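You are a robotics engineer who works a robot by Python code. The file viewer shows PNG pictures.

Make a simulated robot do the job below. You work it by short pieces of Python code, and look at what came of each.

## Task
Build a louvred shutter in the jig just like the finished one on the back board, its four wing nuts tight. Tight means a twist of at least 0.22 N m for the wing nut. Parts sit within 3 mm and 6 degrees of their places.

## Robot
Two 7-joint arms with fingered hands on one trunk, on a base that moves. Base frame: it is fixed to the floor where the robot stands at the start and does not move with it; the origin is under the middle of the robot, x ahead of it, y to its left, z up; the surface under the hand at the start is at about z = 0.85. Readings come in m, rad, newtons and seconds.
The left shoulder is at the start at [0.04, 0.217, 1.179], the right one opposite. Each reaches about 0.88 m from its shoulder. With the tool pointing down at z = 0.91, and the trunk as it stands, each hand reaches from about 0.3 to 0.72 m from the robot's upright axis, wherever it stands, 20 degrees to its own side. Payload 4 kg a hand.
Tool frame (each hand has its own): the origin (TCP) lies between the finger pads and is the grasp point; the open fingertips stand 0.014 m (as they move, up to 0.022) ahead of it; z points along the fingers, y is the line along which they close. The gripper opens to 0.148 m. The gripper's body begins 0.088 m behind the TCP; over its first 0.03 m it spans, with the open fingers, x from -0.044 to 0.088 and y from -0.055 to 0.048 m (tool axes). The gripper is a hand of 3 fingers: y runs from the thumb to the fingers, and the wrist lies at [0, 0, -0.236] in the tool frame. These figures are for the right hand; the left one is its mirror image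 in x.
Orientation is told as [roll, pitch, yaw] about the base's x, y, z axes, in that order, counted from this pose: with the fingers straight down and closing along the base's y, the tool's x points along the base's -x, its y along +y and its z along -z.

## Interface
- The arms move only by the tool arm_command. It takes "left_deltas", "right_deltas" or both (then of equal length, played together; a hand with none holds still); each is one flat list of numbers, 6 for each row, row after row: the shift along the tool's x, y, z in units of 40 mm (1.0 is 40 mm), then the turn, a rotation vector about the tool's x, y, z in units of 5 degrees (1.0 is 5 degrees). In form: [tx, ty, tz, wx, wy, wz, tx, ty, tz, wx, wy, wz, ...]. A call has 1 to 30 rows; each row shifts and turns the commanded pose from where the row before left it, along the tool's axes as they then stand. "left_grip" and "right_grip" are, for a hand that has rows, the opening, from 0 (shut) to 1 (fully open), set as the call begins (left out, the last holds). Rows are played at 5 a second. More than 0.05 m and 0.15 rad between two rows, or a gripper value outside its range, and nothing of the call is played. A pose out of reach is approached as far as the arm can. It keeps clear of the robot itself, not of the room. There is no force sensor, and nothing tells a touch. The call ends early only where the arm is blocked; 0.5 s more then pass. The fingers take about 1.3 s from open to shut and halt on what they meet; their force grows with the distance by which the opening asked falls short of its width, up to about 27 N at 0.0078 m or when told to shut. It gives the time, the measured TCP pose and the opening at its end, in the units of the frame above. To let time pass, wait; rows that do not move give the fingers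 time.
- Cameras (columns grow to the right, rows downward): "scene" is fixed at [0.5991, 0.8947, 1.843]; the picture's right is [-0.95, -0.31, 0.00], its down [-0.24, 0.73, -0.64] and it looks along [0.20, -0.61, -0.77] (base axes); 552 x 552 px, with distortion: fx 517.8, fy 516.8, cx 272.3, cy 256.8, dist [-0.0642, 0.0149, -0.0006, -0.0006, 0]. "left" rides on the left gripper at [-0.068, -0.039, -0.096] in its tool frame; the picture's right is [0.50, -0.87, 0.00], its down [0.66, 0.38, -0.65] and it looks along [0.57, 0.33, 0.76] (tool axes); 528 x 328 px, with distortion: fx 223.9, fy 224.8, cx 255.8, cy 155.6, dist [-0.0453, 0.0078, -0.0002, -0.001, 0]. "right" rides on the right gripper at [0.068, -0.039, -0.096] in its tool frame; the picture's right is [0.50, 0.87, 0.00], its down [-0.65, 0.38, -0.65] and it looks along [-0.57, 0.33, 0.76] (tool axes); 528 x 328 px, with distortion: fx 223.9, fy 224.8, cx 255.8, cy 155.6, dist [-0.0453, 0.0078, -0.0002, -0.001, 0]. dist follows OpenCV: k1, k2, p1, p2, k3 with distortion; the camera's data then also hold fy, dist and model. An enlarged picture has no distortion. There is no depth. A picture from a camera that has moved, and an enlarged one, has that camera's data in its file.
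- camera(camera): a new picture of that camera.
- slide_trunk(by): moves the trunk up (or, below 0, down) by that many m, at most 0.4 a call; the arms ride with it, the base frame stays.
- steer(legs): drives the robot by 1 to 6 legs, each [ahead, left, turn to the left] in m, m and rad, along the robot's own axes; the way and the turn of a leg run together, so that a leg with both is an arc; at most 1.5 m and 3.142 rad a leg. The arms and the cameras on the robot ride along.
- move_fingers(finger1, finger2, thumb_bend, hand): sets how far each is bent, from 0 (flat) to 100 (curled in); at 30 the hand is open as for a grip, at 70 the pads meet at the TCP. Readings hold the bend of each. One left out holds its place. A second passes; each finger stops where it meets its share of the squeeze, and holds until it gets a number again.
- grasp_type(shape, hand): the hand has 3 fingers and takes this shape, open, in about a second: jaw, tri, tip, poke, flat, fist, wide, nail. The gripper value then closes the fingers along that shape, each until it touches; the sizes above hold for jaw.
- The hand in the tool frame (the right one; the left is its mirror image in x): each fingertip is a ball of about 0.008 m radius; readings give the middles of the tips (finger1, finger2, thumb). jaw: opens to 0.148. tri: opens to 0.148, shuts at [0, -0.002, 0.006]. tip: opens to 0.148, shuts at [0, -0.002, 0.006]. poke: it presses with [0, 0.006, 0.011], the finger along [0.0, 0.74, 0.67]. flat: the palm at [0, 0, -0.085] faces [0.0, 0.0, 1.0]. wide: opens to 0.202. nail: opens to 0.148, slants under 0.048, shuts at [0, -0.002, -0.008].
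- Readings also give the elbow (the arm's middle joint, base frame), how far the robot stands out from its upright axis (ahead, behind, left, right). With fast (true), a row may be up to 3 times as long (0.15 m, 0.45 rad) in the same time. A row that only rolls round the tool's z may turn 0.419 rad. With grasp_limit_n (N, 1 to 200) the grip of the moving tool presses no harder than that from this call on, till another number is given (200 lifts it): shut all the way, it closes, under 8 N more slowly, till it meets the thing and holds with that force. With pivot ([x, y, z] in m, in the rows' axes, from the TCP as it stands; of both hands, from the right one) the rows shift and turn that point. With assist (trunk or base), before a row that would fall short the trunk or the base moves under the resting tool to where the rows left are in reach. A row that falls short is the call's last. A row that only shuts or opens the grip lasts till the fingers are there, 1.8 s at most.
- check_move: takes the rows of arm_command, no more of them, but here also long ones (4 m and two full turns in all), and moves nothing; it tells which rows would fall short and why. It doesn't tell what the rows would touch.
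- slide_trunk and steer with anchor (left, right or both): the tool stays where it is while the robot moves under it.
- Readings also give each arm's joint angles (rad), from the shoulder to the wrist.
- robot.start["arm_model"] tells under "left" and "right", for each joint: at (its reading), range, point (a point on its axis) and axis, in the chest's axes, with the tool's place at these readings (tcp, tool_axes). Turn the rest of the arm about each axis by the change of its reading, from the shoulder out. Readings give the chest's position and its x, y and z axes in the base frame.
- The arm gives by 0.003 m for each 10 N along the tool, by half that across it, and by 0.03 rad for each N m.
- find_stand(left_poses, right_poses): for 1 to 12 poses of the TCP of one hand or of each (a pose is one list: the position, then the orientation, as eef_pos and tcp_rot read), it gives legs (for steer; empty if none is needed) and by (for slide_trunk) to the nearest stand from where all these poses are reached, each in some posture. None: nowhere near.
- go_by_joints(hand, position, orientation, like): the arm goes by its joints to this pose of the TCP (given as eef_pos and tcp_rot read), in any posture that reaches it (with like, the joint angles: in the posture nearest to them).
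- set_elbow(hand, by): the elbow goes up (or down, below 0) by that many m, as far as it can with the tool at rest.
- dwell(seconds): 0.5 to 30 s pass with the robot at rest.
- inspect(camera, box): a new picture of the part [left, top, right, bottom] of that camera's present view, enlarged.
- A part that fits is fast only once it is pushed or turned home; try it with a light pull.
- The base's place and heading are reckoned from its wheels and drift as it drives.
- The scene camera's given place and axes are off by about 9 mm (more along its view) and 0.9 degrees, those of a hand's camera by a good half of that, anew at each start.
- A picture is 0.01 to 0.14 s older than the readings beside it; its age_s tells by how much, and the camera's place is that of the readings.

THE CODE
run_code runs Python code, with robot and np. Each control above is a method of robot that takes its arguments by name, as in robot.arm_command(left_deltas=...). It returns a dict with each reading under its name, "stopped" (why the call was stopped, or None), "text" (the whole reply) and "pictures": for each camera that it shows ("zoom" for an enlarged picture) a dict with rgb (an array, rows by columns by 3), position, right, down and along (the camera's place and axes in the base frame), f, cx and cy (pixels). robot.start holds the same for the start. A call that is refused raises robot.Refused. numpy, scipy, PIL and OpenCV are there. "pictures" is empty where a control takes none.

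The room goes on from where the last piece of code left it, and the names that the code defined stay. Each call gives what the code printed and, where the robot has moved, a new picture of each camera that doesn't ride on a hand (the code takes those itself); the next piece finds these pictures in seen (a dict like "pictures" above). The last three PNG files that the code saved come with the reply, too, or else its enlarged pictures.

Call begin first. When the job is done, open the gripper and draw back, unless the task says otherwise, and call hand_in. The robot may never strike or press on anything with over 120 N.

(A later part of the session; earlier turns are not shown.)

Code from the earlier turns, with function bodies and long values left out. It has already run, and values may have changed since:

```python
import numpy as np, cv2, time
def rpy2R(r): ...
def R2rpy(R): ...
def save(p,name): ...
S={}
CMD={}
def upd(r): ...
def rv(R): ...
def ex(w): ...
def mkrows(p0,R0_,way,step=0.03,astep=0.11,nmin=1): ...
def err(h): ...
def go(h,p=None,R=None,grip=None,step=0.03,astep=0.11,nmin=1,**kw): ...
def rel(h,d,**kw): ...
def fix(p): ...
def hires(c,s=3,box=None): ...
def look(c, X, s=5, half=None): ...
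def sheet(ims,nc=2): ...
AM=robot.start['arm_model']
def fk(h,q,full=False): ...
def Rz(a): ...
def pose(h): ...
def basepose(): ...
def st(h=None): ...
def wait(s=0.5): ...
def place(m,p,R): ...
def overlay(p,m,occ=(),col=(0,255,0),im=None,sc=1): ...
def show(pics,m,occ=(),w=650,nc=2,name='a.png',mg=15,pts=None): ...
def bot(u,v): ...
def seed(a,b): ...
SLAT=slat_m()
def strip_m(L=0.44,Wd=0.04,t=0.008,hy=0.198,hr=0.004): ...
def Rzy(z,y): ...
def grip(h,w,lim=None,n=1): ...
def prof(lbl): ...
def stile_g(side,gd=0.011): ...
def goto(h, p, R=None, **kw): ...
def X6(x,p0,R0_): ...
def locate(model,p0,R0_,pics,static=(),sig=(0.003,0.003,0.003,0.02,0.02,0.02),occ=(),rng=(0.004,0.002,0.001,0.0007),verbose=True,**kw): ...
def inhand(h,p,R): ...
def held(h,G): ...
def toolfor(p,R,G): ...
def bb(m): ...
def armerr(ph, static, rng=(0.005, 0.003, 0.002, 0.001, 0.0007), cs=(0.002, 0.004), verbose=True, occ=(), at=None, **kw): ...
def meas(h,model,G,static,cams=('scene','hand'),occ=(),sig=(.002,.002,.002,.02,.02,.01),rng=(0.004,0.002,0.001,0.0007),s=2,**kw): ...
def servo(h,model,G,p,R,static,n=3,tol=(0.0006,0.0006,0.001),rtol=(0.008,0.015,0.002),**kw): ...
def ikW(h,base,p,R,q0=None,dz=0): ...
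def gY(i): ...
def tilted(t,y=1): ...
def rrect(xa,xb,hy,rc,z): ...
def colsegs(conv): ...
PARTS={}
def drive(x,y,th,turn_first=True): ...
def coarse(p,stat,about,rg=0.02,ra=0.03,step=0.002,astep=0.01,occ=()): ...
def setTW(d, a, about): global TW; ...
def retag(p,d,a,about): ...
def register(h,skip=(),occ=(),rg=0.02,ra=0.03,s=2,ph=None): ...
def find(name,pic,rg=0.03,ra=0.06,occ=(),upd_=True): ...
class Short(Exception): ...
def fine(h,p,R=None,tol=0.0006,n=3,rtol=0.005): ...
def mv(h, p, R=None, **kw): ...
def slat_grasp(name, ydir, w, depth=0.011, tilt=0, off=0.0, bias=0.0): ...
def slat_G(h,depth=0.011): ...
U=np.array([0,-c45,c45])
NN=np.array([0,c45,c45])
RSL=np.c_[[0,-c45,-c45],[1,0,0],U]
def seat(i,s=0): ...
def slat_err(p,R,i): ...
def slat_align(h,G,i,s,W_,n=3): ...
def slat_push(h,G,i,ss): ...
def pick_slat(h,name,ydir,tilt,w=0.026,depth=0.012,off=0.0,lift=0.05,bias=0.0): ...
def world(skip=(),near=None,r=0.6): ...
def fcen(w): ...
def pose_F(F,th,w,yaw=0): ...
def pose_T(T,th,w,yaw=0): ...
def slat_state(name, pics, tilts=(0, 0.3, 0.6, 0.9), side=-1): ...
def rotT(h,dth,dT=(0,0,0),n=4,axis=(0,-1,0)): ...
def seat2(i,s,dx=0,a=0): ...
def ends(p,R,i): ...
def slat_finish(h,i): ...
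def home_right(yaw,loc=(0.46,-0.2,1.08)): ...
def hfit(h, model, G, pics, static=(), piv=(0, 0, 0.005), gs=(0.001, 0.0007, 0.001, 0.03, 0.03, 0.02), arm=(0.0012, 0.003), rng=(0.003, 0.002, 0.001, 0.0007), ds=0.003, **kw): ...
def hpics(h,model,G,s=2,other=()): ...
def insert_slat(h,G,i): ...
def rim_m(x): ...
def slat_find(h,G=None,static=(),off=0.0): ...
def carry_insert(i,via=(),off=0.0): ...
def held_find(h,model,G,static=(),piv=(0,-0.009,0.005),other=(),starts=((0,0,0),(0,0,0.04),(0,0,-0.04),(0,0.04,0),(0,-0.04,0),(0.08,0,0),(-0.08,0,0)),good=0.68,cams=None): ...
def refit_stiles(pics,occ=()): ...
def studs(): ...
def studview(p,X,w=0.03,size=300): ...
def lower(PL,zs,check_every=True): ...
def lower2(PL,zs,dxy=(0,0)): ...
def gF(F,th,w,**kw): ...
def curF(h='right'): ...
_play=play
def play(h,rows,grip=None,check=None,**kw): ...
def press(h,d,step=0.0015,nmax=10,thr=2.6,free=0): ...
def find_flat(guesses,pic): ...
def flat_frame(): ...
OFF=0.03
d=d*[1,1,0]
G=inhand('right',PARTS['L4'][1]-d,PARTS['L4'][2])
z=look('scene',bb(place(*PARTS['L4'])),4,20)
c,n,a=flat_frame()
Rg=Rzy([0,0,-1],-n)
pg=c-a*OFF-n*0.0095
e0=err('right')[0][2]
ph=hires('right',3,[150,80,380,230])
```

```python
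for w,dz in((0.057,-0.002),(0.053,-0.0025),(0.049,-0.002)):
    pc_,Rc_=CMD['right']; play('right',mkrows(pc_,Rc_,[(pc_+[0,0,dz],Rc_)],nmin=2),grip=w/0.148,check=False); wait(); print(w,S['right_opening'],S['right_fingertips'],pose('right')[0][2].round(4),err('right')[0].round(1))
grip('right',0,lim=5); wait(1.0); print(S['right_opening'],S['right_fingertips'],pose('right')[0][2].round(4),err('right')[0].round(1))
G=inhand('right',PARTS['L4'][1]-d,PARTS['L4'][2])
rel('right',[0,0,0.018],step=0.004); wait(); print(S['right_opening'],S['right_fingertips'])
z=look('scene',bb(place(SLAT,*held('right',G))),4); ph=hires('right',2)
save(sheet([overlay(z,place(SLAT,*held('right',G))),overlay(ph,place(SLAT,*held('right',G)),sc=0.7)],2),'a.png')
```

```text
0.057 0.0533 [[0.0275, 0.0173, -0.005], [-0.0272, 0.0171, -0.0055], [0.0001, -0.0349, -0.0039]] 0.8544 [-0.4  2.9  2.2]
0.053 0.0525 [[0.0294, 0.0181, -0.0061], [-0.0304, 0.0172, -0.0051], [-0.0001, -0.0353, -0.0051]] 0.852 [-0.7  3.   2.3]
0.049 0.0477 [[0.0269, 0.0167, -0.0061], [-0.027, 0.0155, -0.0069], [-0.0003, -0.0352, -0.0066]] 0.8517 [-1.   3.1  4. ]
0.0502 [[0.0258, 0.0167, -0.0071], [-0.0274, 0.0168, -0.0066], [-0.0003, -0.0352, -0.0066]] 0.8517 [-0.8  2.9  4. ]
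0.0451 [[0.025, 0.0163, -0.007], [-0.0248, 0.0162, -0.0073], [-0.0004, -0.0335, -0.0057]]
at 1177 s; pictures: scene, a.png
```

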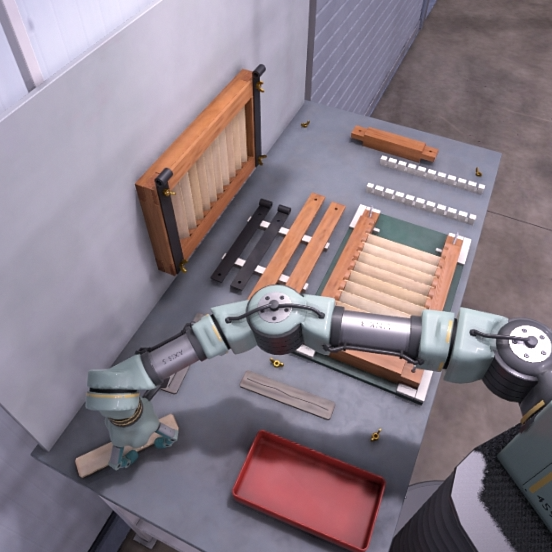

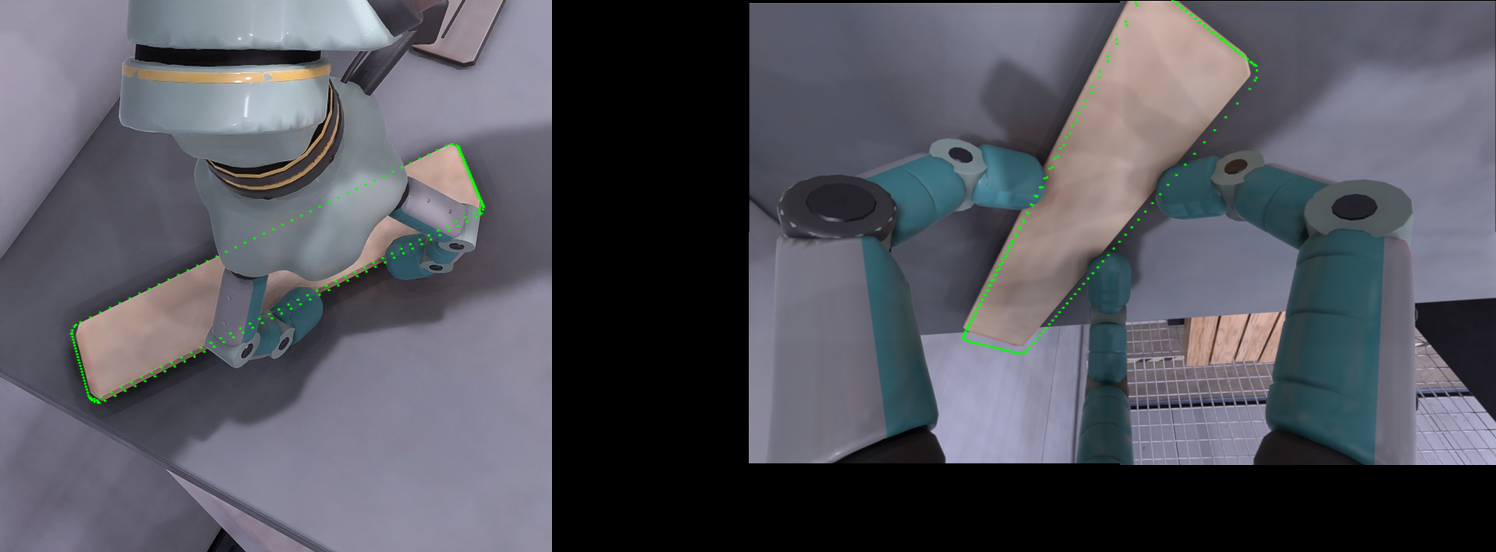

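```python
import os
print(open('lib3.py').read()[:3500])
import inspect,types
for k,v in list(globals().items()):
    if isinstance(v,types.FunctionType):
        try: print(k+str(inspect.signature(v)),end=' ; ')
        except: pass
print()
st()
print({k:(v[1].round(4).tolist(),rv(v[2]).round(3).tolist()) for k,v in PARTS.items()})
save(sheet([hires('right',2)['rgb'],hires('scene',2)['rgb']],1),'a.png')
```

```text
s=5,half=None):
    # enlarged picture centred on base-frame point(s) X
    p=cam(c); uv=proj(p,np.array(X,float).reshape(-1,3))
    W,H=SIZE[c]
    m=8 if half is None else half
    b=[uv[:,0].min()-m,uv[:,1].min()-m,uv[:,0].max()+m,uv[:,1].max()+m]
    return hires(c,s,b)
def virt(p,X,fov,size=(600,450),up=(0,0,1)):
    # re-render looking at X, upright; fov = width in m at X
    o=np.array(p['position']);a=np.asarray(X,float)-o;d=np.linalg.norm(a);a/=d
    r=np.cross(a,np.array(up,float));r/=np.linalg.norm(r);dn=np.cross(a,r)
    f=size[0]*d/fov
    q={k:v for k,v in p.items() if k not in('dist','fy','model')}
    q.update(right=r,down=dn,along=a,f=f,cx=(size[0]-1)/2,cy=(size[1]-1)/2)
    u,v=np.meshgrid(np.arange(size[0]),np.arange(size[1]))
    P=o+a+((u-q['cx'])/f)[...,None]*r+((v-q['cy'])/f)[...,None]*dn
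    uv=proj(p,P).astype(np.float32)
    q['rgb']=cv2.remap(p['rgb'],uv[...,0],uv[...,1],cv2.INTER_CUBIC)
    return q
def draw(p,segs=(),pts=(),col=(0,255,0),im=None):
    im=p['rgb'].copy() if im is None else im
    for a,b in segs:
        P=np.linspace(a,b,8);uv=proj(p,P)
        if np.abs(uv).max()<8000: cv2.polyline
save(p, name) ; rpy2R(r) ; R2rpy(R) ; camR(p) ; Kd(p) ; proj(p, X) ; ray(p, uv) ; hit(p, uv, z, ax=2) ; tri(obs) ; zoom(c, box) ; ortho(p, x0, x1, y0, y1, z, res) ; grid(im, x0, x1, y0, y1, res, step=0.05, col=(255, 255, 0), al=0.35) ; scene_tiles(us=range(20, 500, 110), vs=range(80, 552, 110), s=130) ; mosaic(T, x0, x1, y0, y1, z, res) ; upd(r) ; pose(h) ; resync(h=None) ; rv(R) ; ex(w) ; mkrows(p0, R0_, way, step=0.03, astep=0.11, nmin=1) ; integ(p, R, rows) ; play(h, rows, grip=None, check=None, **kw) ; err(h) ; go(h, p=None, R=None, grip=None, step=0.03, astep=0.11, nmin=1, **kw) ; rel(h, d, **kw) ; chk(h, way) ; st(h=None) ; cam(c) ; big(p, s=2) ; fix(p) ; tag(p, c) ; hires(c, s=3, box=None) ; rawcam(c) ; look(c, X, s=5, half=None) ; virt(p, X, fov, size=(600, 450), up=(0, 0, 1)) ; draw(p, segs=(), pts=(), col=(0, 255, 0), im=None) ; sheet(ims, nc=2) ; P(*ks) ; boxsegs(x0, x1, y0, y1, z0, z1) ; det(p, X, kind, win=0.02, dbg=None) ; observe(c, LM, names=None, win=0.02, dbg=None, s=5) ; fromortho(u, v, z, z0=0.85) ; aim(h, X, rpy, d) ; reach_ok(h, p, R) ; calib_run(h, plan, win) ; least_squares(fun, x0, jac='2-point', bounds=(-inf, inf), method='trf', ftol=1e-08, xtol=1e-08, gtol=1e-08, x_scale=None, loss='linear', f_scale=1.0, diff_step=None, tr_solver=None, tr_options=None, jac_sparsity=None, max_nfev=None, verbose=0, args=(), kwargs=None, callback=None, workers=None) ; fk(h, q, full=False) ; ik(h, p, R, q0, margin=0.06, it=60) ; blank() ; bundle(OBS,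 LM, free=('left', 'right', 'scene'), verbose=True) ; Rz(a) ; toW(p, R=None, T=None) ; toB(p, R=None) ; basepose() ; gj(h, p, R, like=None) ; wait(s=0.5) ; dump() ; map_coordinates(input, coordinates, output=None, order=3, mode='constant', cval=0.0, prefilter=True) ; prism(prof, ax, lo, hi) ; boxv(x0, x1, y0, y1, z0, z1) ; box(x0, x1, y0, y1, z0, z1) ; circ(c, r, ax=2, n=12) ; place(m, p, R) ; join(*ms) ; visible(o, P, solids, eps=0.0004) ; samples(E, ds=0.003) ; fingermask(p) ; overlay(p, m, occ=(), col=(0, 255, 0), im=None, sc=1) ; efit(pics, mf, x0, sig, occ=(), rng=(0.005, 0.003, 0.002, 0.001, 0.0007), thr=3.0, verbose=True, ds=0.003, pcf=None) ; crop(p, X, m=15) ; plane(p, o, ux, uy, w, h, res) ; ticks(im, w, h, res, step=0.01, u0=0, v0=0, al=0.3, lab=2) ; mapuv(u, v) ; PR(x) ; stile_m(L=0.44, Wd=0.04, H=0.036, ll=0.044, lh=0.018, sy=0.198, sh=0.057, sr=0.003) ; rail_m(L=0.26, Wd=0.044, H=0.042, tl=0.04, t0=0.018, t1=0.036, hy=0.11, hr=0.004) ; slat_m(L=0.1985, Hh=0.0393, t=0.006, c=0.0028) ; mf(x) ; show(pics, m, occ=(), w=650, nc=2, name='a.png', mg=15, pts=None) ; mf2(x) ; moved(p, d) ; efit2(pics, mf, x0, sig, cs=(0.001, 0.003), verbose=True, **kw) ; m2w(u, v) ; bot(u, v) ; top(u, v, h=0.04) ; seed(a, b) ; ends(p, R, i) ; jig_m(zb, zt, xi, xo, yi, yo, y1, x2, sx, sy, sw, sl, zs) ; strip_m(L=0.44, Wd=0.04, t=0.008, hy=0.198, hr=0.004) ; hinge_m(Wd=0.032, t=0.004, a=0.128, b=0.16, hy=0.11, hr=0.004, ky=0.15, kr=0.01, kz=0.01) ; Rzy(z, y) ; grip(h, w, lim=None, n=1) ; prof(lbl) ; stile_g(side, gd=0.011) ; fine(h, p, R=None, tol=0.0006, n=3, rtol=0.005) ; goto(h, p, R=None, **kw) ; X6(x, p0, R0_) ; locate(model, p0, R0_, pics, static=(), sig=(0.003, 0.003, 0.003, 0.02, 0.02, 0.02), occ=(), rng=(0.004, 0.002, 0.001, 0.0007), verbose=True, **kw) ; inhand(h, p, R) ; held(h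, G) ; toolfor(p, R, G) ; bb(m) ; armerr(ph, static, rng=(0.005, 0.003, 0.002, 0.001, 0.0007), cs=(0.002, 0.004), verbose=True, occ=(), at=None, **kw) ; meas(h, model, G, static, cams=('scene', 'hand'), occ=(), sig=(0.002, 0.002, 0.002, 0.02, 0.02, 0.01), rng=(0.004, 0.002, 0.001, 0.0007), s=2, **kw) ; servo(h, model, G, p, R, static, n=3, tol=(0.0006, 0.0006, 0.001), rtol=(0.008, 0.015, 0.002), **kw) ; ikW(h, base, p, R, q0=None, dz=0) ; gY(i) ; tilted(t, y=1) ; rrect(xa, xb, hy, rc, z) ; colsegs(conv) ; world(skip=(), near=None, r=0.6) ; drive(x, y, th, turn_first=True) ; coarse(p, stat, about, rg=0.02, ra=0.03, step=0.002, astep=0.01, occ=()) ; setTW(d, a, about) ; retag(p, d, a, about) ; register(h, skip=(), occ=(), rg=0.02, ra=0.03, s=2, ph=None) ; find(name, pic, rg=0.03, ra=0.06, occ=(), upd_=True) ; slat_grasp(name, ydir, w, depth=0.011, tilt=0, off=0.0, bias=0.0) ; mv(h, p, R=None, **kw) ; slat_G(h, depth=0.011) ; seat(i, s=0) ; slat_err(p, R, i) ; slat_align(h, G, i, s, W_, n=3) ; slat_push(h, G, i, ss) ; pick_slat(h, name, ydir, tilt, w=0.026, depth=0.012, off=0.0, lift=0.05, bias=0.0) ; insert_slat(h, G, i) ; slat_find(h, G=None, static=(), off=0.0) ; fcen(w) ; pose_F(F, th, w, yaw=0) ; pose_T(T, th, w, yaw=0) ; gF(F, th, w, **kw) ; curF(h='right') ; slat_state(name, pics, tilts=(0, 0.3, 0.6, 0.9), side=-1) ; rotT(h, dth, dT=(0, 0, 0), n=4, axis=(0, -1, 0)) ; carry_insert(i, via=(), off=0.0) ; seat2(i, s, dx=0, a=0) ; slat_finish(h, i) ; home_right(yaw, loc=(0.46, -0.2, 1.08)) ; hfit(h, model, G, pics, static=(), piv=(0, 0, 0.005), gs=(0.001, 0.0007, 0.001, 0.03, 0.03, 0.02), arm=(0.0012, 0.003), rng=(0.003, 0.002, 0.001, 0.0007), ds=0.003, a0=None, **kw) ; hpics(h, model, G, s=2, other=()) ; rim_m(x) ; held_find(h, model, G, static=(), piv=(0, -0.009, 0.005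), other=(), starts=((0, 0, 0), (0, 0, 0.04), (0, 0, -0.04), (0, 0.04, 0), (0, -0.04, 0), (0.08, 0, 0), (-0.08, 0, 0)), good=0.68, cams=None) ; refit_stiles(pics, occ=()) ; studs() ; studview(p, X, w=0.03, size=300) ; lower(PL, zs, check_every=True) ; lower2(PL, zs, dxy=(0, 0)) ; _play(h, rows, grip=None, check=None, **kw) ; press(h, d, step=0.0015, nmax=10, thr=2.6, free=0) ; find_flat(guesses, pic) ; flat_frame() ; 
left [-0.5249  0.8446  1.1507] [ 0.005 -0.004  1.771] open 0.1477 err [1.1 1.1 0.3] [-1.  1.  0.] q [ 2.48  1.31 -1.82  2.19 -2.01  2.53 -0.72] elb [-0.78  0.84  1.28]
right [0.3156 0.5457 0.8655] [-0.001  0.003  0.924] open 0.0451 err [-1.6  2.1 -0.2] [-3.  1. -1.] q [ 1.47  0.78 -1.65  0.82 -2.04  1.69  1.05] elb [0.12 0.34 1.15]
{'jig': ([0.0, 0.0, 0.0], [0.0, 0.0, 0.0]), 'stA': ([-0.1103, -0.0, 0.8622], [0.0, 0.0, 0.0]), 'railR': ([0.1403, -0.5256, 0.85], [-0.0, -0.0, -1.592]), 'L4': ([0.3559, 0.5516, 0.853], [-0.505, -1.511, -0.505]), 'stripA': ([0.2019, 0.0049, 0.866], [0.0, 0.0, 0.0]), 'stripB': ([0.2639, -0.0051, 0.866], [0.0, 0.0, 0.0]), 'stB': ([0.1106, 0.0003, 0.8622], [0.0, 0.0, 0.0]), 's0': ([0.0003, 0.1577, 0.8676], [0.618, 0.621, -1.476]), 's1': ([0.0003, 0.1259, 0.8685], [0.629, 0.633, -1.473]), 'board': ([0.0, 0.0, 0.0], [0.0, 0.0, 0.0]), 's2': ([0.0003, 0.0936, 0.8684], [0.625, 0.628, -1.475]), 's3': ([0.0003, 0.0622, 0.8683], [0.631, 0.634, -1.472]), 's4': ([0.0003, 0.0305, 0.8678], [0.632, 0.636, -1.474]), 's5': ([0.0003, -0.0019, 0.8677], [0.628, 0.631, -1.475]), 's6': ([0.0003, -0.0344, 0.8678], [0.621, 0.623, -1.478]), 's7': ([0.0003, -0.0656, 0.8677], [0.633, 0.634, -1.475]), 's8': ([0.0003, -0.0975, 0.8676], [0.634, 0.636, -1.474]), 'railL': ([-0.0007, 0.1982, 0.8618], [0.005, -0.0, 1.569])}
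at 1177 s; pictures: none, as the robot has not moved
```

View a.png

```text
The path a.png is not an absolute path, it should start with `/`. Maybe you meant /a.png?
```

```python
print(os.getcwd())
ph=hires('right',2); save(ph,'a.png')
ps=hires('scene',2); save(ps,'b.png')
```

```text
/workdir/runs/start0
at 1177 s; pictures: a.png, b.png
```

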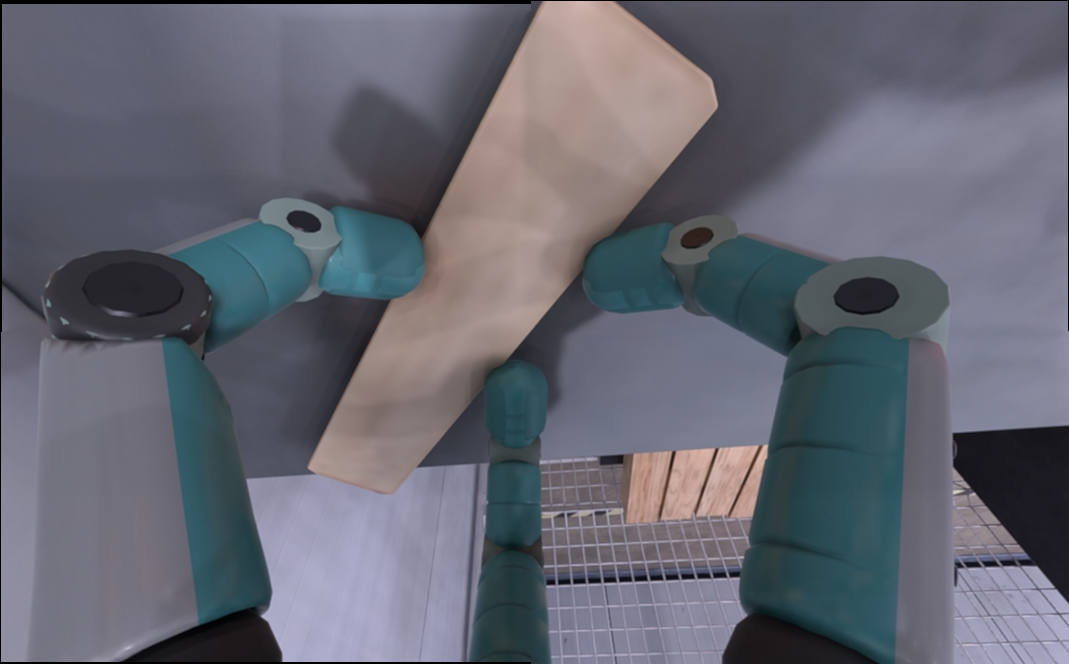

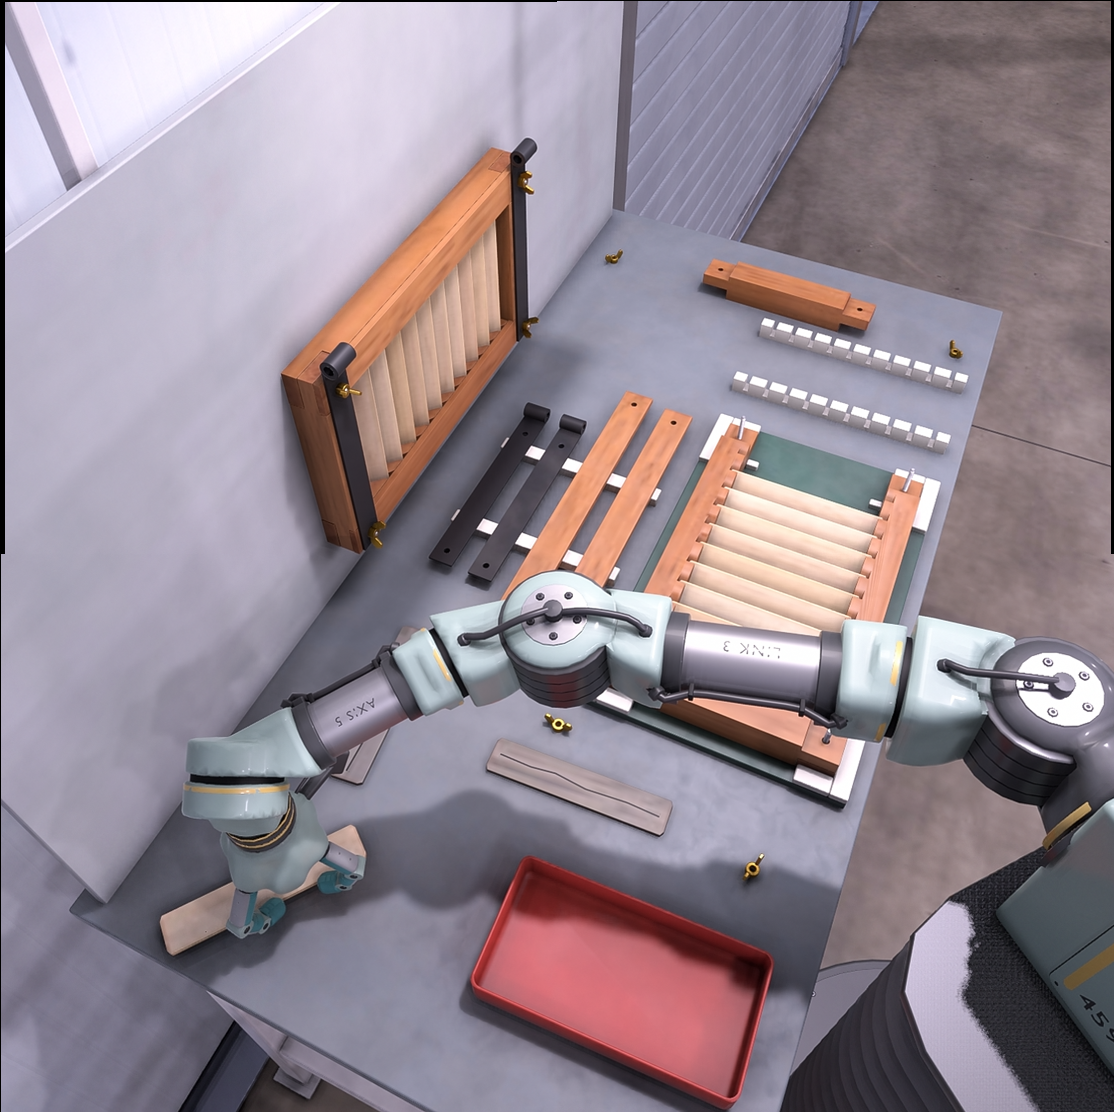

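```python
h='right'
PARTS.pop('L4',None)
print(G)
rel(h,[0,0,0.02],step=0.004)
print(S['right_opening'])
rel(h,[-0.02,0,0.10],step=0.008)
print(S['right_opening']); 
b=basepose()
ph_=np.array([b[0],b[1],0])+Rz(b[2])@np.array([0.48,-0.2,1.04])
print(ph_)
go(h,ph_,step=0.012)
st(h)
save(hires('right',1),'a.png')
```

```text
(array([-0.0293, -0.0286, -0.0012]), array([[ 0.    , -1.    , -0.0006],
       [-0.002 , -0.0006,  1.    ],
       [-1.    ,  0.    , -0.002 ]]))
0.0451
0.0455
[0.0341 0.6262 1.04  ]
right [0.032  0.6303 1.0421] [-0.001  0.003  0.927] open 0.0452 err [-2.1  4.1  2.1] [-3.  1.  2.] q [ 1.76  0.71 -1.52  1.81 -2.1   2.1   1.92] elb [0.12 0.36 1.24]
at 1188 s; pictures: scene, a.png
```

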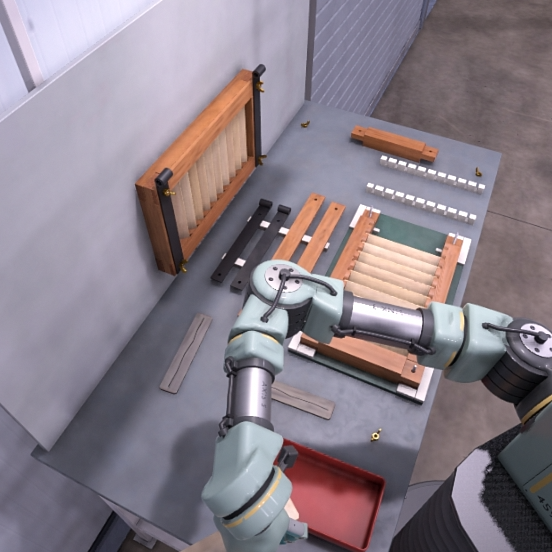

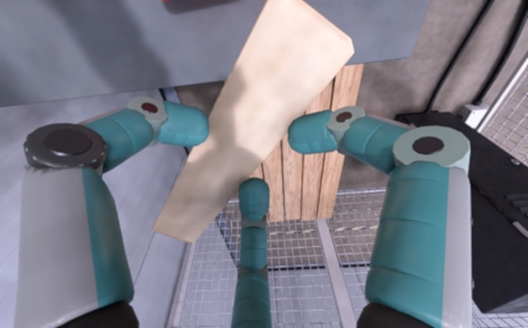

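```python
print(tilted(1.2,-1), tilted(0.0,-1))
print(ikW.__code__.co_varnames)
for base in [(-0.62,-0.1,0),(-0.66,-0.1,0),(-0.66,-0.2,0),(-0.66,-0.2,0.3),(-0.66,-0.3,0.3),(-0.6,-0.1,-0.2),(-0.66,0.0,0.0)]:
    out=[]
    for p,R in [((-0.137,-0.405,0.885),rpy2R([0,0,np.pi/2])),((-0.145,-0.375,0.883),tilted(1.2,-1)),((-0.145,-0.375,1.0),tilted(1.2,-1)),((-0.145,-0.375,1.0),tilted(0.6,-1))]:
        q,e=ikW('right',base,np.array(p),R)
        out.append((np.round(q,1).tolist(),round(e,3)))
    print(base); [print('   ',o) for o in out]
print(np.array(AM['right']['range']).round(2).tolist())
```

```text
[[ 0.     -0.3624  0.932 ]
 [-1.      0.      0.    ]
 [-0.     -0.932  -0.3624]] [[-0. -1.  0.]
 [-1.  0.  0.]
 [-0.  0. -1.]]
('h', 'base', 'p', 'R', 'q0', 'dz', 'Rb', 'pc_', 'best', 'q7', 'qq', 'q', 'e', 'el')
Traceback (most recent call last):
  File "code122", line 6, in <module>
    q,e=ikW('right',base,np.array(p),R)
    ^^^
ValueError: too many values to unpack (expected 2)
at 1188 s; pictures: none, as the robot has not moved
```

```python
for base in [(-0.62,-0.1,0),(-0.66,-0.1,0),(-0.66,-0.2,0),(-0.66,-0.2,0.3),(-0.66,-0.3,0.3),(-0.6,-0.1,-0.2),(-0.66,0.0,0.0)]:
    print(base)
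    for p,R in [((-0.137,-0.405,0.885),rpy2R([0,0,np.pi/2])),((-0.145,-0.375,0.883),tilted(1.2,-1)),((-0.145,-0.375,1.0),tilted(1.2,-1)),((-0.145,-0.375,1.0),tilted(0.6,-1))]:
        o=ikW('right',base,np.array(p),R)
        print('   ',[np.round(x,2).tolist() for x in o])
print(np.array(AM['right']['range']).round(2).tolist())
```

```text
(-0.62, -0.1, 0)
    [[1.21, 0.91, -1.24, 1.79, -2.45, 2.03, 0.15], 0.0, [-0.35, -0.59, 1.1]]
    [[-0.05, -0.34, 0.63, 2.29, -2.8, 1.26, -1.2], 0.04, [-0.57, -0.21, 0.83]]
    [[-0.07, 0.93, 0.05, 2.45, -2.8, 1.05, 0.31], 0.08, [-0.56, -0.61, 0.96]]
    [[1.28, 1.08, -1.15, 2.37, -2.74, 1.92, 0.59], 0.0, [-0.39, -0.63, 1.14]]
(-0.66, -0.1, 0)
    [[1.25, 0.83, -1.26, 1.6, -2.45, 2.02, 0.06], 0.0, [-0.36, -0.57, 1.11]]
    [[0.05, -0.34, 0.63, 2.17, -2.8, 1.21, -1.23], 0.05, [-0.58, -0.21, 0.83]]
    [[0.12, 0.89, 0.02, 2.45, -2.8, 1.39, 0.2], 0.09, [-0.56, -0.6, 0.96]]
    [[1.28, 1.02, -1.15, 2.23, -2.73, 1.88, 0.52], 0.0, [-0.41, -0.61, 1.13]]
(-0.66, -0.2, 0)
    [[1.24, 0.64, -1.25, 1.64, -2.54, 2.11, 0.22], 0.0, [-0.32, -0.61, 1.09]]
    [[-0.11, -0.34, 0.31, 2.15, -2.8, 0.91, -1.04], 0.06, [-0.63, -0.3, 0.83]]
    [[2.33, 0.2, -2.51, 2.45, -2.8, 1.51, 2.08], 0.09, [-0.34, -0.47, 1.41]]
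    [[1.48, 0.76, -1.4, 2.23, -2.8, 1.98, 0.77], 0.0, [-0.33, -0.65, 1.16]]
(-0.66, -0.2, 0.3)
    [[1.14, 1.08, -1.19, 1.92, -2.42, 2.0, 0.43], 0.0, [-0.29, -0.64, 1.11]]
    [[-0.2, -0.34, 0.67, 2.45, -2.8, 1.14, -0.97], 0.06, [-0.63, -0.31, 0.83]]
    [[2.31, 0.77, -2.51, 2.45, -2.8, 1.61, 1.65], 0.11, [-0.28, -0.56, 1.35]]
    [[1.46, 1.15, -1.37, 2.45, -2.8, 2.05, 0.85], 0.0, [-0.3, -0.65, 1.17]]
(-0.66, -0.3, 0.3)
    [[1.16, 0.83, -1.18, 1.88, -2.55, 2.15, 0.53], 0.0, [-0.24, -0.66, 1.08]]
    [[-0.31, -0.34, 0.42, 2.45, -2.8, 0.98, -0.89], 0.1, [-0.66, -0.41, 0.84]]
    [[2.2, 0.08, -2.51, 2.45, -2.8, 1.9, 2.2], 0.07, [-0.26, -0.42, 1.38]]
    [[1.68, 0.81, -1.65, 2.38, -2.8, 2.09, 1.14], 0.0, [-0.23, -0.65, 1.21]]
(-0.6, -0.1, -0.2)
    [[1.26, 0.66, -1.28, 1.68, -2.51, 2.08, 0.06], 0.0, [-0.36, -0.58, 1.09]]
    [[-0.07, -0.34, 0.41, 2.22, -2.8, 1.23, -1.22], 0.04, [-0.58, -0.21, 0.83]]
    [[0.25, 1.03, -0.36, 2.45, -2.8, 1.05, 0.46], 0.08, [-0.59, -0.64, 1.0]]
    [[1.3, 0.82, -1.17, 2.29, -2.78, 1.96, 0.5], 0.0, [-0.4, -0.62, 1.12]]
(-0.66, 0.0, 0.0)
    [[1.68, 0.96, -1.96, 1.47, -1.92, 1.53, 0.03], 0.0, [-0.39, -0.5, 1.2]]
    [[-0.04, 0.19, 0.44, 2.13, -2.8, 1.21, -0.68], 0.03, [-0.61, -0.3, 0.82]]
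    [[-0.06, 1.07, 0.08, 2.29, -2.8, 0.98, 0.4], 0.04, [-0.6, -0.54, 1.01]]
    [[1.25, 1.26, -1.13, 2.11, -2.5, 1.58, 0.38], 0.0, [-0.49, -0.56, 1.15]]
[[-1.15, 2.97], [-0.4, 2.57], [-2.57, 2.57], [0.03, 2.51], [-2.86, 2.86], [-2.86, 2.86], [-3.0, 3.0]]
at 1188 s; pictures: none, as the robot has not moved
```

```python
for q in ([1.2,0.9,-1.2,1.8,-2.45,2.03,0.15],):
    P_,Rt_,pts_,axs_=fk('right',np.array(q),True); print(pts_.round(3)); print(axs_.round(2)); print(P_,Rt_)
print(S['chest'] if 'chest' in S else [k for k in S])
res=[]
for t in (1.2,0.9):
  for bx in (-0.45,-0.56,-0.68):
    for by in (-0.4,-0.2,0,0.2):
        row=[]
        for hd in (-1.2,-0.8,-0.4,0,0.4,0.8):
            o=ikW('right',(bx,by,hd),np.array((-0.145,-0.375,0.883)),tilted(t,-1))
            row.append(round(o[1],2))
        print(t,bx,by,row)
```

```text
[[ 0.035 -0.145  0.001]
 [ 0.035 -0.215  0.001]
 [ 0.099 -0.301 -0.023]
 [ 0.271 -0.484 -0.078]
 [ 0.353 -0.437 -0.073]
 [ 0.477 -0.297 -0.049]
 [ 0.478 -0.295 -0.104]]
[[ 0.   -1.    0.  ]
 [-0.36 -0.   -0.93]
 [ 0.58 -0.78 -0.22]
 [ 0.07 -0.22  0.97]
 [ 0.66  0.74  0.12]
 [-0.13  0.87 -0.48]
 [ 0.03  0.03 -1.  ]]
[ 0.4835 -0.2894 -0.2845] [[ 0.0179 -0.9995  0.0277]
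 [-0.9994 -0.017   0.0322]
 [-0.0317 -0.0282 -0.9991]]
['stopped', 'clock', 'left_eef_pos', 'left_tcp_rot', 'left_opening', 'left_shape', 'left_bend', 'left_fingertips', 'left_joint angles', 'left_elbow', 'right_eef_pos', 'right_tcp_rot', 'right_opening', 'right_shape', 'right_bend', 'right_fingertips', 'right_joint angles', 'right_elbow', 'trunk travel left (down, up)', 'robot x, y, heading', 'stands out', 'chest position', 'chest axes', 'arm_model', "left joints allow a turn about the tool's z of", "right joints allow a turn about the tool's z of", 'right hand out of reach, approached as far as the arm can']
1.2 -0.45 -0.4 [0.04, 0.05, 0.06, 0.12, 0.08, 0.03]
1.2 -0.45 -0.2 [0.06, 0.04, 0.04, 0.05, 0.15, 0.14]
1.2 -0.45 0 [0.0, 0.0, 0.0, 0.04, 0.11, 0.25]
1.2 -0.45 0.2 [0.0, 0.0, 0.0, 0.0, 0.0, 0.12]
1.2 -0.56 -0.4 [0.07, 0.09, 0.12, 0.09, 0.05, 0.06]
1.2 -0.56 -0.2 [0.06, 0.06, 0.06, 0.05, 0.15, 0.18]
1.2 -0.56 0 [0.0, 0.01, 0.02, 0.08, 0.06, 0.18]
1.2 -0.56 0.2 [0.0, 0.0, 0.0, 0.0, 0.0, 0.09]
1.2 -0.68 -0.4 [0.12, 0.13, 0.1, 0.05, 0.08, 0.11]
1.2 -0.68 -0.2 [0.04, 0.06, 0.07, 0.07, 0.13, 0.12]
1.2 -0.68 0 [0.0, 0.0, 0.03, 0.03, 0.02, 0.09]
1.2 -0.68 0.2 [0.06, 0.0, 0.0, 0.0, 0.0, 0.04]
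0.9 -0.45 -0.4 [0.12, 0.11, 0.09, 0.05, 0.03, 0.05]
0.9 -0.45 -0.2 [0.07, 0.1, 0.09, 0.1, 0.14, 0.15]
0.9 -0.45 0 [0.0, 0.02, 0.04, 0.05, 0.06, 0.17]
0.9 -0.45 0.2 [0.0, 0.0, 0.0, 0.0, 0.0, 0.13]
0.9 -0.56 -0.4 [0.11, 0.09, 0.05, 0.02, 0.02, 0.06]
0.9 -0.56 -0.2 [0.04, 0.06, 0.07, 0.09, 0.13, 0.13]
0.9 -0.56 0 [0.0, 0.0, 0.04, 0.05, 0.02, 0.11]
0.9 -0.56 0.2 [0.0, 0.0, 0.0, 0.0, 0.0, 0.07]
0.9 -0.68 -0.4 [0.15, 0.09, 0.02, 0.0, 0.03, 0.07]
0.9 -0.68 -0.2 [0.05, 0.02, 0.05, 0.06, 0.09, 0.08]
0.9 -0.68 0 [0.01, 0.0, 0.01, 0.05, 0.03, 0.03]
0.9 -0.68 0.2 [0.07, 0.0, 0.0, 0.0, 0.0, 0.0]
at 1188 s; pictures: none, as the robot has not moved
```

```python
for base in [(-0.56,0.15,-0.5),(-0.5,0.15,-0.5),(-0.56,0.1,-0.7),(-0.5,0.1,-0.8),(-0.56,0.2,-0.6),(-0.5,0.2,-0.4)]:
    print(base); q0=None
    for p,R in [((-0.137,-0.405,0.885),rpy2R([0,0,np.pi/2])),((-0.145,-0.375,1.0),tilted(0.6,-1)),((-0.22,-0.375,0.92),tilted(1.2,-1)),((-0.145,-0.375,0.883),tilted(1.2,-1)),((-0.145,-0.375,1.0),tilted(1.2,-1))]:
        o=ikW('right',base,np.array(p),R,q0); q0=o[0]
        print('   ',[np.round(x,2).tolist() for x in o])
```

```text
(-0.56, 0.15, -0.5)
    [[1.61, 0.48, -1.94, 0.92, -1.79, 1.57, -0.56], 0.0, [-0.4, -0.35, 1.18]]
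    [[1.71, 0.94, -1.73, 1.71, -1.97, 1.1, 0.03], 0.0, [-0.55, -0.42, 1.21]]
    [[0.55, 1.23, -0.92, 1.99, -2.8, 0.3, 0.73], 0.0, [-0.71, -0.4, 1.07]]
    [[0.71, 1.01, -1.06, 1.75, -2.74, 0.3, 0.61], 0.0, [-0.64, -0.39, 1.03]]
    [[1.03, 1.13, -1.18, 1.93, -2.54, 0.5, 0.52], 0.0, [-0.64, -0.42, 1.1]]
(-0.5, 0.15, -0.5)
    [[1.66, 0.68, -1.96, 1.27, -1.84, 1.52, -0.4], 0.0, [-0.41, -0.39, 1.2]]
    [[1.73, 1.1, -1.75, 1.9, -2.01, 1.11, 0.06], 0.0, [-0.55, -0.43, 1.21]]
    [[0.07, 1.33, -0.5, 2.09, -2.8, 0.22, 0.74], 0.0, [-0.71, -0.38, 1.08]]
    [[0.46, 1.13, -0.85, 1.89, -2.72, 0.28, 0.56], 0.0, [-0.64, -0.39, 1.03]]
    [[0.76, 1.27, -0.93, 2.07, -2.5, 0.48, 0.47], 0.0, [-0.64, -0.41, 1.1]]
(-0.56, 0.1, -0.7)
    [[1.58, 0.14, -1.92, 0.76, -1.78, 1.6, -0.59], 0.0, [-0.4, -0.35, 1.18]]
    [[1.68, 0.62, -1.71, 1.66, -2.01, 1.09, 0.12], 0.0, [-0.55, -0.44, 1.21]]
    [[0.81, 0.95, -1.15, 2.0, -2.8, 0.5, 0.56], 0.0, [-0.71, -0.42, 1.03]]
    [[0.85, 0.73, -1.2, 1.74, -2.77, 0.44, 0.5], 0.0, [-0.64, -0.41, 1.0]]
    [[1.1, 0.8, -1.22, 1.91, -2.64, 0.67, 0.47], 0.0, [-0.64, -0.44, 1.07]]
(-0.5, 0.1, -0.8)
    [[1.62, 0.2, -1.92, 1.02, -1.8, 1.55, -0.47], 0.0, [-0.41, -0.37, 1.19]]
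    [[1.68, 0.63, -1.69, 1.77, -2.02, 1.1, 0.12], 0.0, [-0.55, -0.44, 1.21]]
    [[0.89, 1.0, -1.3, 2.06, -2.8, 0.4, 0.63], 0.0, [-0.71, -0.41, 1.05]]
    [[0.89, 0.77, -1.3, 1.82, -2.78, 0.39, 0.55], 0.0, [-0.64, -0.4, 1.01]]
    [[1.16, 0.84, -1.34, 1.99, -2.62, 0.6, 0.53], 0.0, [-0.64, -0.43, 1.08]]
(-0.56, 0.2, -0.6)
    [[1.48, 0.1, -1.58, 0.09, -2.11, 1.77, -1.17], 0.01, [-0.35, -0.21, 1.15]]
    [[1.61, 0.24, -1.34, 0.09, -1.9, 1.73, -1.35], 0.09, [-0.38, -0.25, 1.2]]
    [[1.11, 0.51, -0.77, 0.09, -1.3, 1.65, -2.26], 0.14, [-0.49, -0.31, 1.05]]
    [[1.09, 0.38, -0.72, 0.09, -1.23, 1.34, -2.15], 0.1, [-0.45, -0.28, 1.04]]
    [[1.35, 0.41, -0.89, 0.09, -1.38, 1.52, -1.93], 0.13, [-0.44, -0.3, 1.12]]
(-0.5, 0.2, -0.4)
    [[1.66, 0.83, -1.98, 1.19, -1.82, 1.53, -0.54], 0.0, [-0.4, -0.35, 1.19]]
    [[1.77, 1.27, -1.78, 1.81, -1.91, 1.11, -0.14], 0.0, [-0.56, -0.38, 1.2]]
    [[1.58, 1.58, -2.21, 1.96, -1.49, -0.24, -0.2], 0.0, [-0.67, -0.36, 1.16]]
    [[1.51, 1.3, -2.25, 1.79, -1.22, -0.43, -0.25], 0.0, [-0.57, -0.38, 1.15]]
    [[2.11, 1.43, -2.51, 1.96, -0.27, -0.13, -1.28], 0.0, [-0.62, -0.37, 1.19]]
at 1188 s; pictures: none, as the robot has not moved
```

```python
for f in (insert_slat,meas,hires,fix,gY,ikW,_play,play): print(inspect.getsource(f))
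print(U,NN,RSL,seat(9), R2rpy(toolfor(*seat(9,0.1),slat_G('right',0.009))[1]), toolfor(*seat(9,0.1),slat_G('right',0.009)))
```

```text
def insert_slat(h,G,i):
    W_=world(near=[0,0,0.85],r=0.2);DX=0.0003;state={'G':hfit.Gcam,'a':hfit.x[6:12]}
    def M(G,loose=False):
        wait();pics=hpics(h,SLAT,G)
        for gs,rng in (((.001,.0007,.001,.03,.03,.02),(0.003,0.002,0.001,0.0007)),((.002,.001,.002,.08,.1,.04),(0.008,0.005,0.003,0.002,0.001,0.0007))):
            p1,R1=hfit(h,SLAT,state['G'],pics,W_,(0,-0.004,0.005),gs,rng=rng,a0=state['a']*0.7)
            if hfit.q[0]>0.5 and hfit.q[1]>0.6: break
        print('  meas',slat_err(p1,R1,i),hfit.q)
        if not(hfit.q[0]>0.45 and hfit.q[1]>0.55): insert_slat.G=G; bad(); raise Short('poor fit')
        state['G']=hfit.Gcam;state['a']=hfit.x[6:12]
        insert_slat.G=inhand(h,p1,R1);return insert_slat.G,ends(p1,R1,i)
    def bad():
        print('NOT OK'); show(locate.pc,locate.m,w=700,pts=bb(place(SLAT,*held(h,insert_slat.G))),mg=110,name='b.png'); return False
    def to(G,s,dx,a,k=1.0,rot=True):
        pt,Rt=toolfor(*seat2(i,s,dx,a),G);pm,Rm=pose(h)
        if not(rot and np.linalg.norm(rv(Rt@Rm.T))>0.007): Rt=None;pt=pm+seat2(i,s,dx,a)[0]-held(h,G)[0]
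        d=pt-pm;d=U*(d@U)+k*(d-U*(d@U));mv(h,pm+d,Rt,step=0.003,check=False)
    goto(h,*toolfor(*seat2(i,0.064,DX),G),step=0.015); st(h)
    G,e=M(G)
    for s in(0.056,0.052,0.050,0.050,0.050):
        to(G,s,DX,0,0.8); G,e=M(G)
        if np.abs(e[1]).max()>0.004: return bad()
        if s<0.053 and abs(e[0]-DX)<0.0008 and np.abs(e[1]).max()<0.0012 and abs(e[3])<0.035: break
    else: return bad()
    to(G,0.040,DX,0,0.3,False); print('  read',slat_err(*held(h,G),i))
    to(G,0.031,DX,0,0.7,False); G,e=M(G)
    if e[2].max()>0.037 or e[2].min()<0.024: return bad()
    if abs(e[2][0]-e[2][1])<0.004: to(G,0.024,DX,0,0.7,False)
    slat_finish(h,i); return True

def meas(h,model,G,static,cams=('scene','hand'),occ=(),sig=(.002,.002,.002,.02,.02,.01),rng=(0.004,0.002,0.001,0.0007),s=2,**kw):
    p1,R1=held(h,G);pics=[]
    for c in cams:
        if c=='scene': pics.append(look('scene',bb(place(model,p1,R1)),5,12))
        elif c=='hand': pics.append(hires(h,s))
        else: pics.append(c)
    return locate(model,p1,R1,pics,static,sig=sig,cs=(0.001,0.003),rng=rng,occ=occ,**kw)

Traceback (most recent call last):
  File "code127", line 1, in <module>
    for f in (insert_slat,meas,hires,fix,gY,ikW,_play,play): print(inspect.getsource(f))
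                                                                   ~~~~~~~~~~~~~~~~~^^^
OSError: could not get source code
at 1188 s; pictures: none, as the robot has not moved
```

```python
print(U,NN,RSL,seat(9), R2rpy(toolfor(*seat(9,0.1),slat_G('right',0.009))[1]))
b=basepose()
go(h,np.array([b[0],b[1],0])+Rz(b[2])@np.array([0.46,-0.2,1.04]),step=0.012)
drive(-0.445,-0.08,0.06)
print(S['right_opening']); st(h)
save(hires('right',1),'a.png')
```

```text
[ 0.     -0.7071  0.7071] [0.     0.7071 0.7071] [[ 0.      1.      0.    ]
 [-0.7071  0.     -0.7071]
 [-0.7071  0.      0.7071]] (array([ 0.0002, -0.1299,  0.8673]), array([[ 0.0012,  1.    ,  0.0012],
       [-0.7071,  0.0017, -0.7071],
       [-0.7071,  0.    ,  0.7071]])) [-0.7854  0.     -3.1399]
drive None [-0.4453 -0.0796  0.072 ]
0.0448
right [ 0.0304 -0.2482  1.0425] [-0.003  0.001  0.122] open 0.0448 err [0. 0. 0.] [0. 0. 0.] q [ 1.79  0.74 -1.54  1.89 -2.08  2.09  1.98] elb [-0.09 -0.5   1.24]
at 1194 s; pictures: scene, a.png
```

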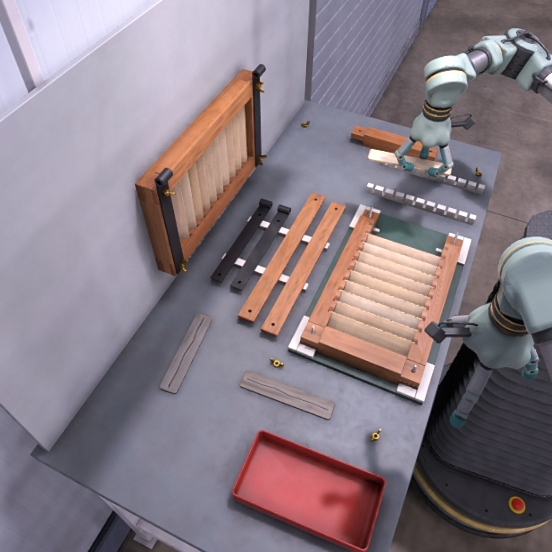

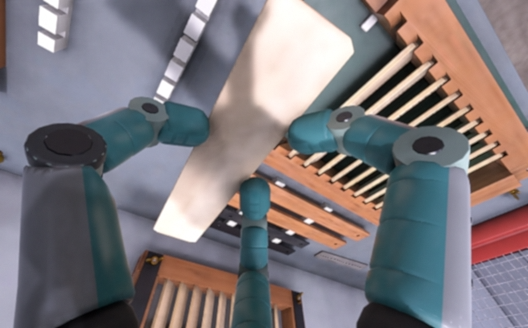

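```python
print(S['right_fingertips'])
go(h,[0.03,-0.19,1.02],[0,0,1.6],step=0.012,astep=0.06)
go(h,[0.03,-0.17,1.0],[0,0,np.pi],step=0.012,astep=0.06); wait(); st(h)
occ=place(SLAT,*held(h,G))[1]
register(h,occ=occ,rg=0.026); print(register.ok)
G=held_find(h,SLAT,G,world(near=[0,0,0.85],r=0.25),piv=(0,-0.009,0.0))
show(locate.pc,locate.m,w=700,pts=bb(place(SLAT,*held(h,G))),mg=80)
print(G)
```

```text
[[0.0251, 0.0161, -0.0072], [-0.0241, 0.0163, -0.0069], [-0.0004, -0.0335, -0.0057]]
right [ 0.03   -0.1689  0.9987] [ 0.003  0.002 -3.141] open 0.045 err [-0.   1.1 -1.3] [-3. -2.  0.] q [ 1.88  0.53 -1.81  1.86 -1.86  1.71 -0.74] elb [-0.06 -0.43  1.27]
register: shift mm [-6.3 -0.7] turn mrad -12.9 dz 0.1 tilt [2.2 0.9] score 9.87/8.82 [(593, 464)] base [-0.4503 -0.0741  0.0591]
True
held_find 0.59 [0.51, 0.59] p [-0.0058 -0.1406  0.9963] rot [ 1.0384 -1.035   1.2854] G [-0.0299 -0.0286  0.0022] arm [ 0.8 -0.1  0.1  2.7  3.2  1.1]
(array([-0.0299, -0.0286,  0.0022]), array([[ 0.0177, -0.9998,  0.0005],
       [-0.2225, -0.0034,  0.9749],
       [-0.9748, -0.0174, -0.2225]]))
at 1206 s; pictures: scene, a.png
```

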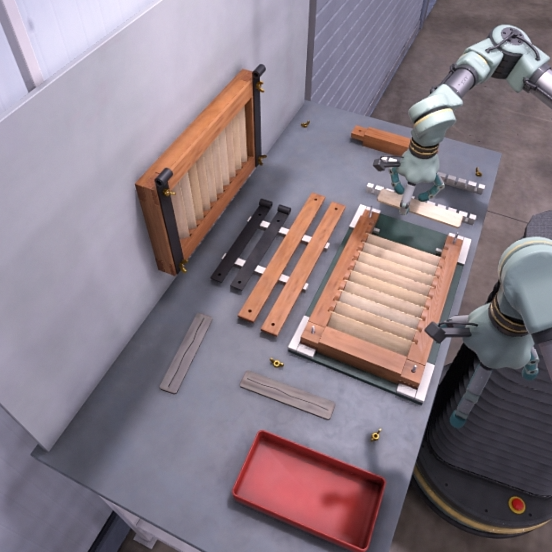

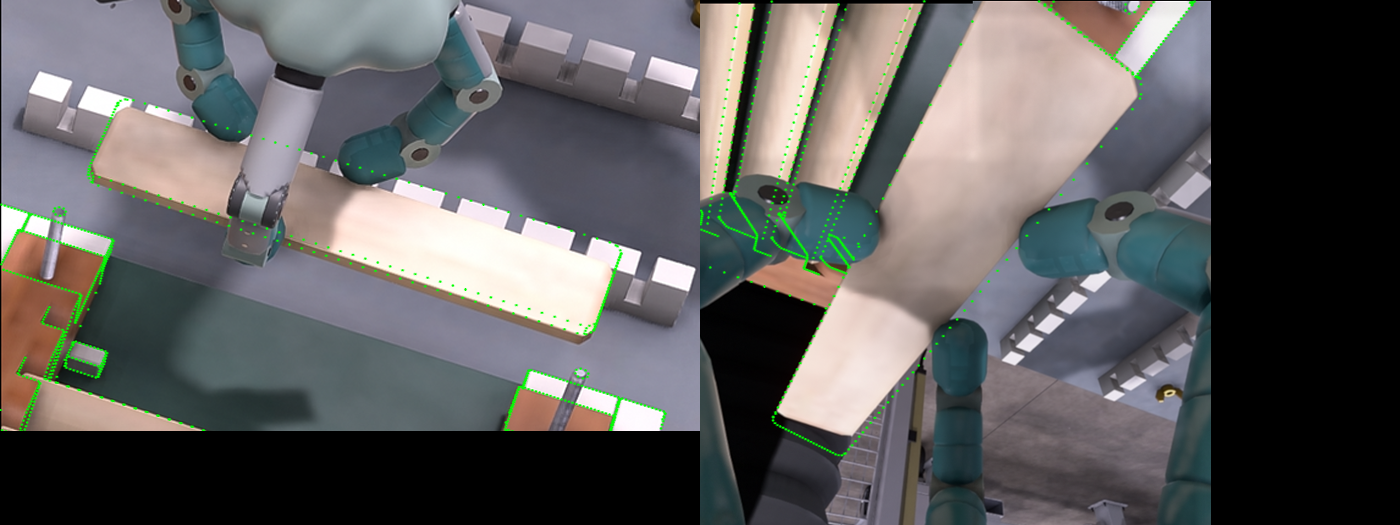

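```python
pics=hpics(h,SLAT,G,s=2)
Gb=(np.array([-0.0293,-0.0286,-0.0012]),np.array([[0,-1,0],[0,0,1],[-1,0,0.]]))
out=[]
for dz in(0,0.002,0.004):
  for pt_ in (0,0.04,-0.04):
    Q=ex([0,pt_,0]);piv=np.array([0,-0.009,0.]);G1=(piv+Q@(Gb[0]-piv)+[0,0,dz],Q@Gb[1])
    hfit(h,SLAT,G1,pics,(),piv,(0.003,0.001,0.002,0.03,0.04,0.02),rng=(0.004,0.002,0.001),ds=0.005)
    out.append((np.mean(hfit.q),hfit.Gcam,hfit.x[6:12])); print(dz,pt_,hfit.q,hfit.Gcam[0],rv(hfit.Gcam[1]@Gb[1].T))
best=max(out,key=lambda o:o[0])
W_=world(near=[0,0,0.85],r=0.25)
p1,R1=hfit(h,SLAT,best[1],pics,W_,piv,(0.001,0.001,0.001,0.03,0.02,0.02),a0=best[2]); G=inhand(h,p1,R1)
print(hfit.q,G[0],rv(G[1]@Gb[1].T),hfit.x[6:12])
show(locate.pc,locate.m,w=700,pts=bb(place(SLAT,*held(h,G))),mg=80)
```

```text
0 0 [0.44, 0.91] [-0.0306 -0.0292  0.0018] [-0.0448  0.0171  0.002 ]
0 0.04 [0.37, 0.83] [-0.0306 -0.0293  0.0008] [-0.0529  0.0467  0.0007]
0 -0.04 [0.35, 0.76] [-0.0302 -0.0294 -0.0004] [-0.0679 -0.0477  0.0053]
0.002 0 [0.58, 0.65] [-0.0307 -0.0291 -0.0019] [0.0739 0.0139 0.0016]
0.002 0.04 [0.81, 0.97] [-0.0306 -0.0291  0.0032] [-0.0655  0.0222  0.0015]
0.002 -0.04 [0.37, 0.77] [-0.0304 -0.0292  0.0022] [-0.0534 -0.0174  0.0044]
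0.004 0 [0.81, 0.97] [-0.0306 -0.029   0.0034] [-0.066   0.021   0.0018]
0.004 0.04 [0.81, 0.97] [-0.0306 -0.0291  0.0033] [-0.0657  0.0215  0.0017]
0.004 -0.04 [0.36, 0.78] [-0.0304 -0.0291  0.0029] [-0.0526 -0.0163  0.0044]
[0.82, 0.97] [-0.0303 -0.029   0.0044] [-0.0788  0.0141  0.0029] [ 0.0002 -0.     -0.0004  0.0031  0.0031 -0.0006]
at 1206 s; pictures: a.png
```

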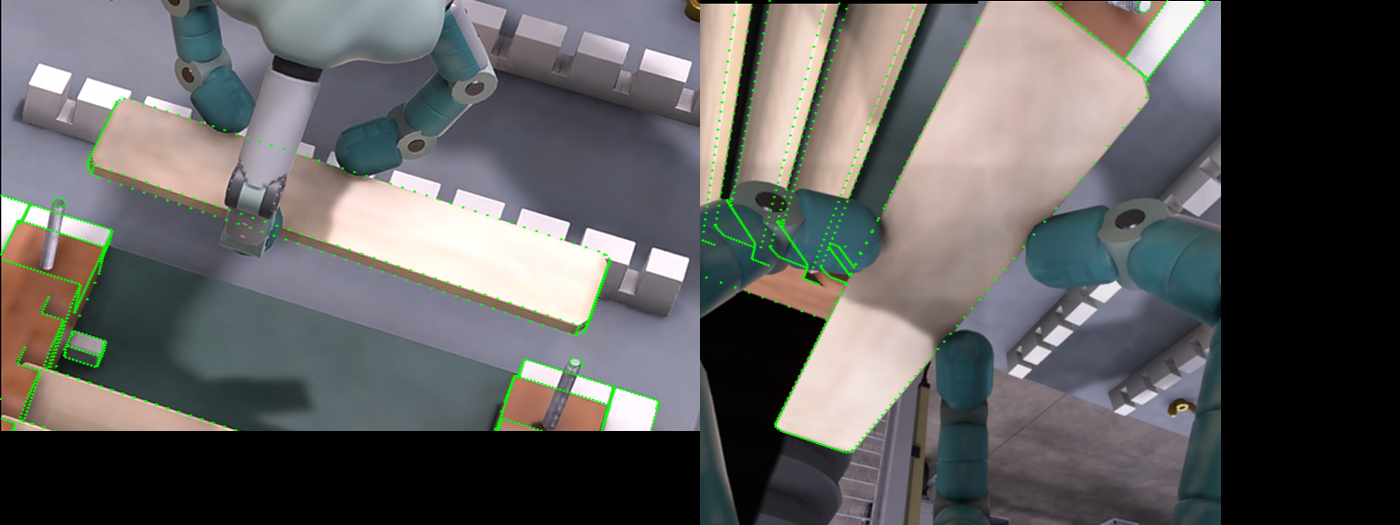

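```python
RF=np.c_[[0,0,1.],[-1,0,0],[0,-1,0]]; pF=np.array([0.0002,-0.1423,0.8977+0.003])
Gc=hfit.Gcam;aa=hfit.x[6:12]
def Mflat():
    global G,Gc,aa
    wait();pics=hpics(h,SLAT,G)
    p1,R1=hfit(h,SLAT,Gc,pics,W_,piv,(0.001,0.001,0.001,0.02,0.015,0.015),a0=aa*0.7);Gc=hfit.Gcam;aa=hfit.x[6:12];G=inhand(h,p1,R1)
    print('flat',((p1-pF)*1e3).round(1),(rv(R1@RF.T)*1e3).round(0),hfit.q)
goto(h,*toolfor(pF+[0,0,0.03],RF,G),step=0.008); Mflat()
mv(h,*toolfor(pF+[0,0,0.008],RF,G),step=0.004); Mflat()
show(locate.pc,locate.m,w=700,pts=bb(place(SLAT,*held(h,G))),mg=80)
```

```text
flat [-0.7  0.8 29.9] [-5. -5.  2.] [0.74, 0.98]
flat [-0.2 -0.4  8.1] [ 1. -1.  2.] [0.75, 0.93]
at 1213 s; pictures: scene, a.png
```

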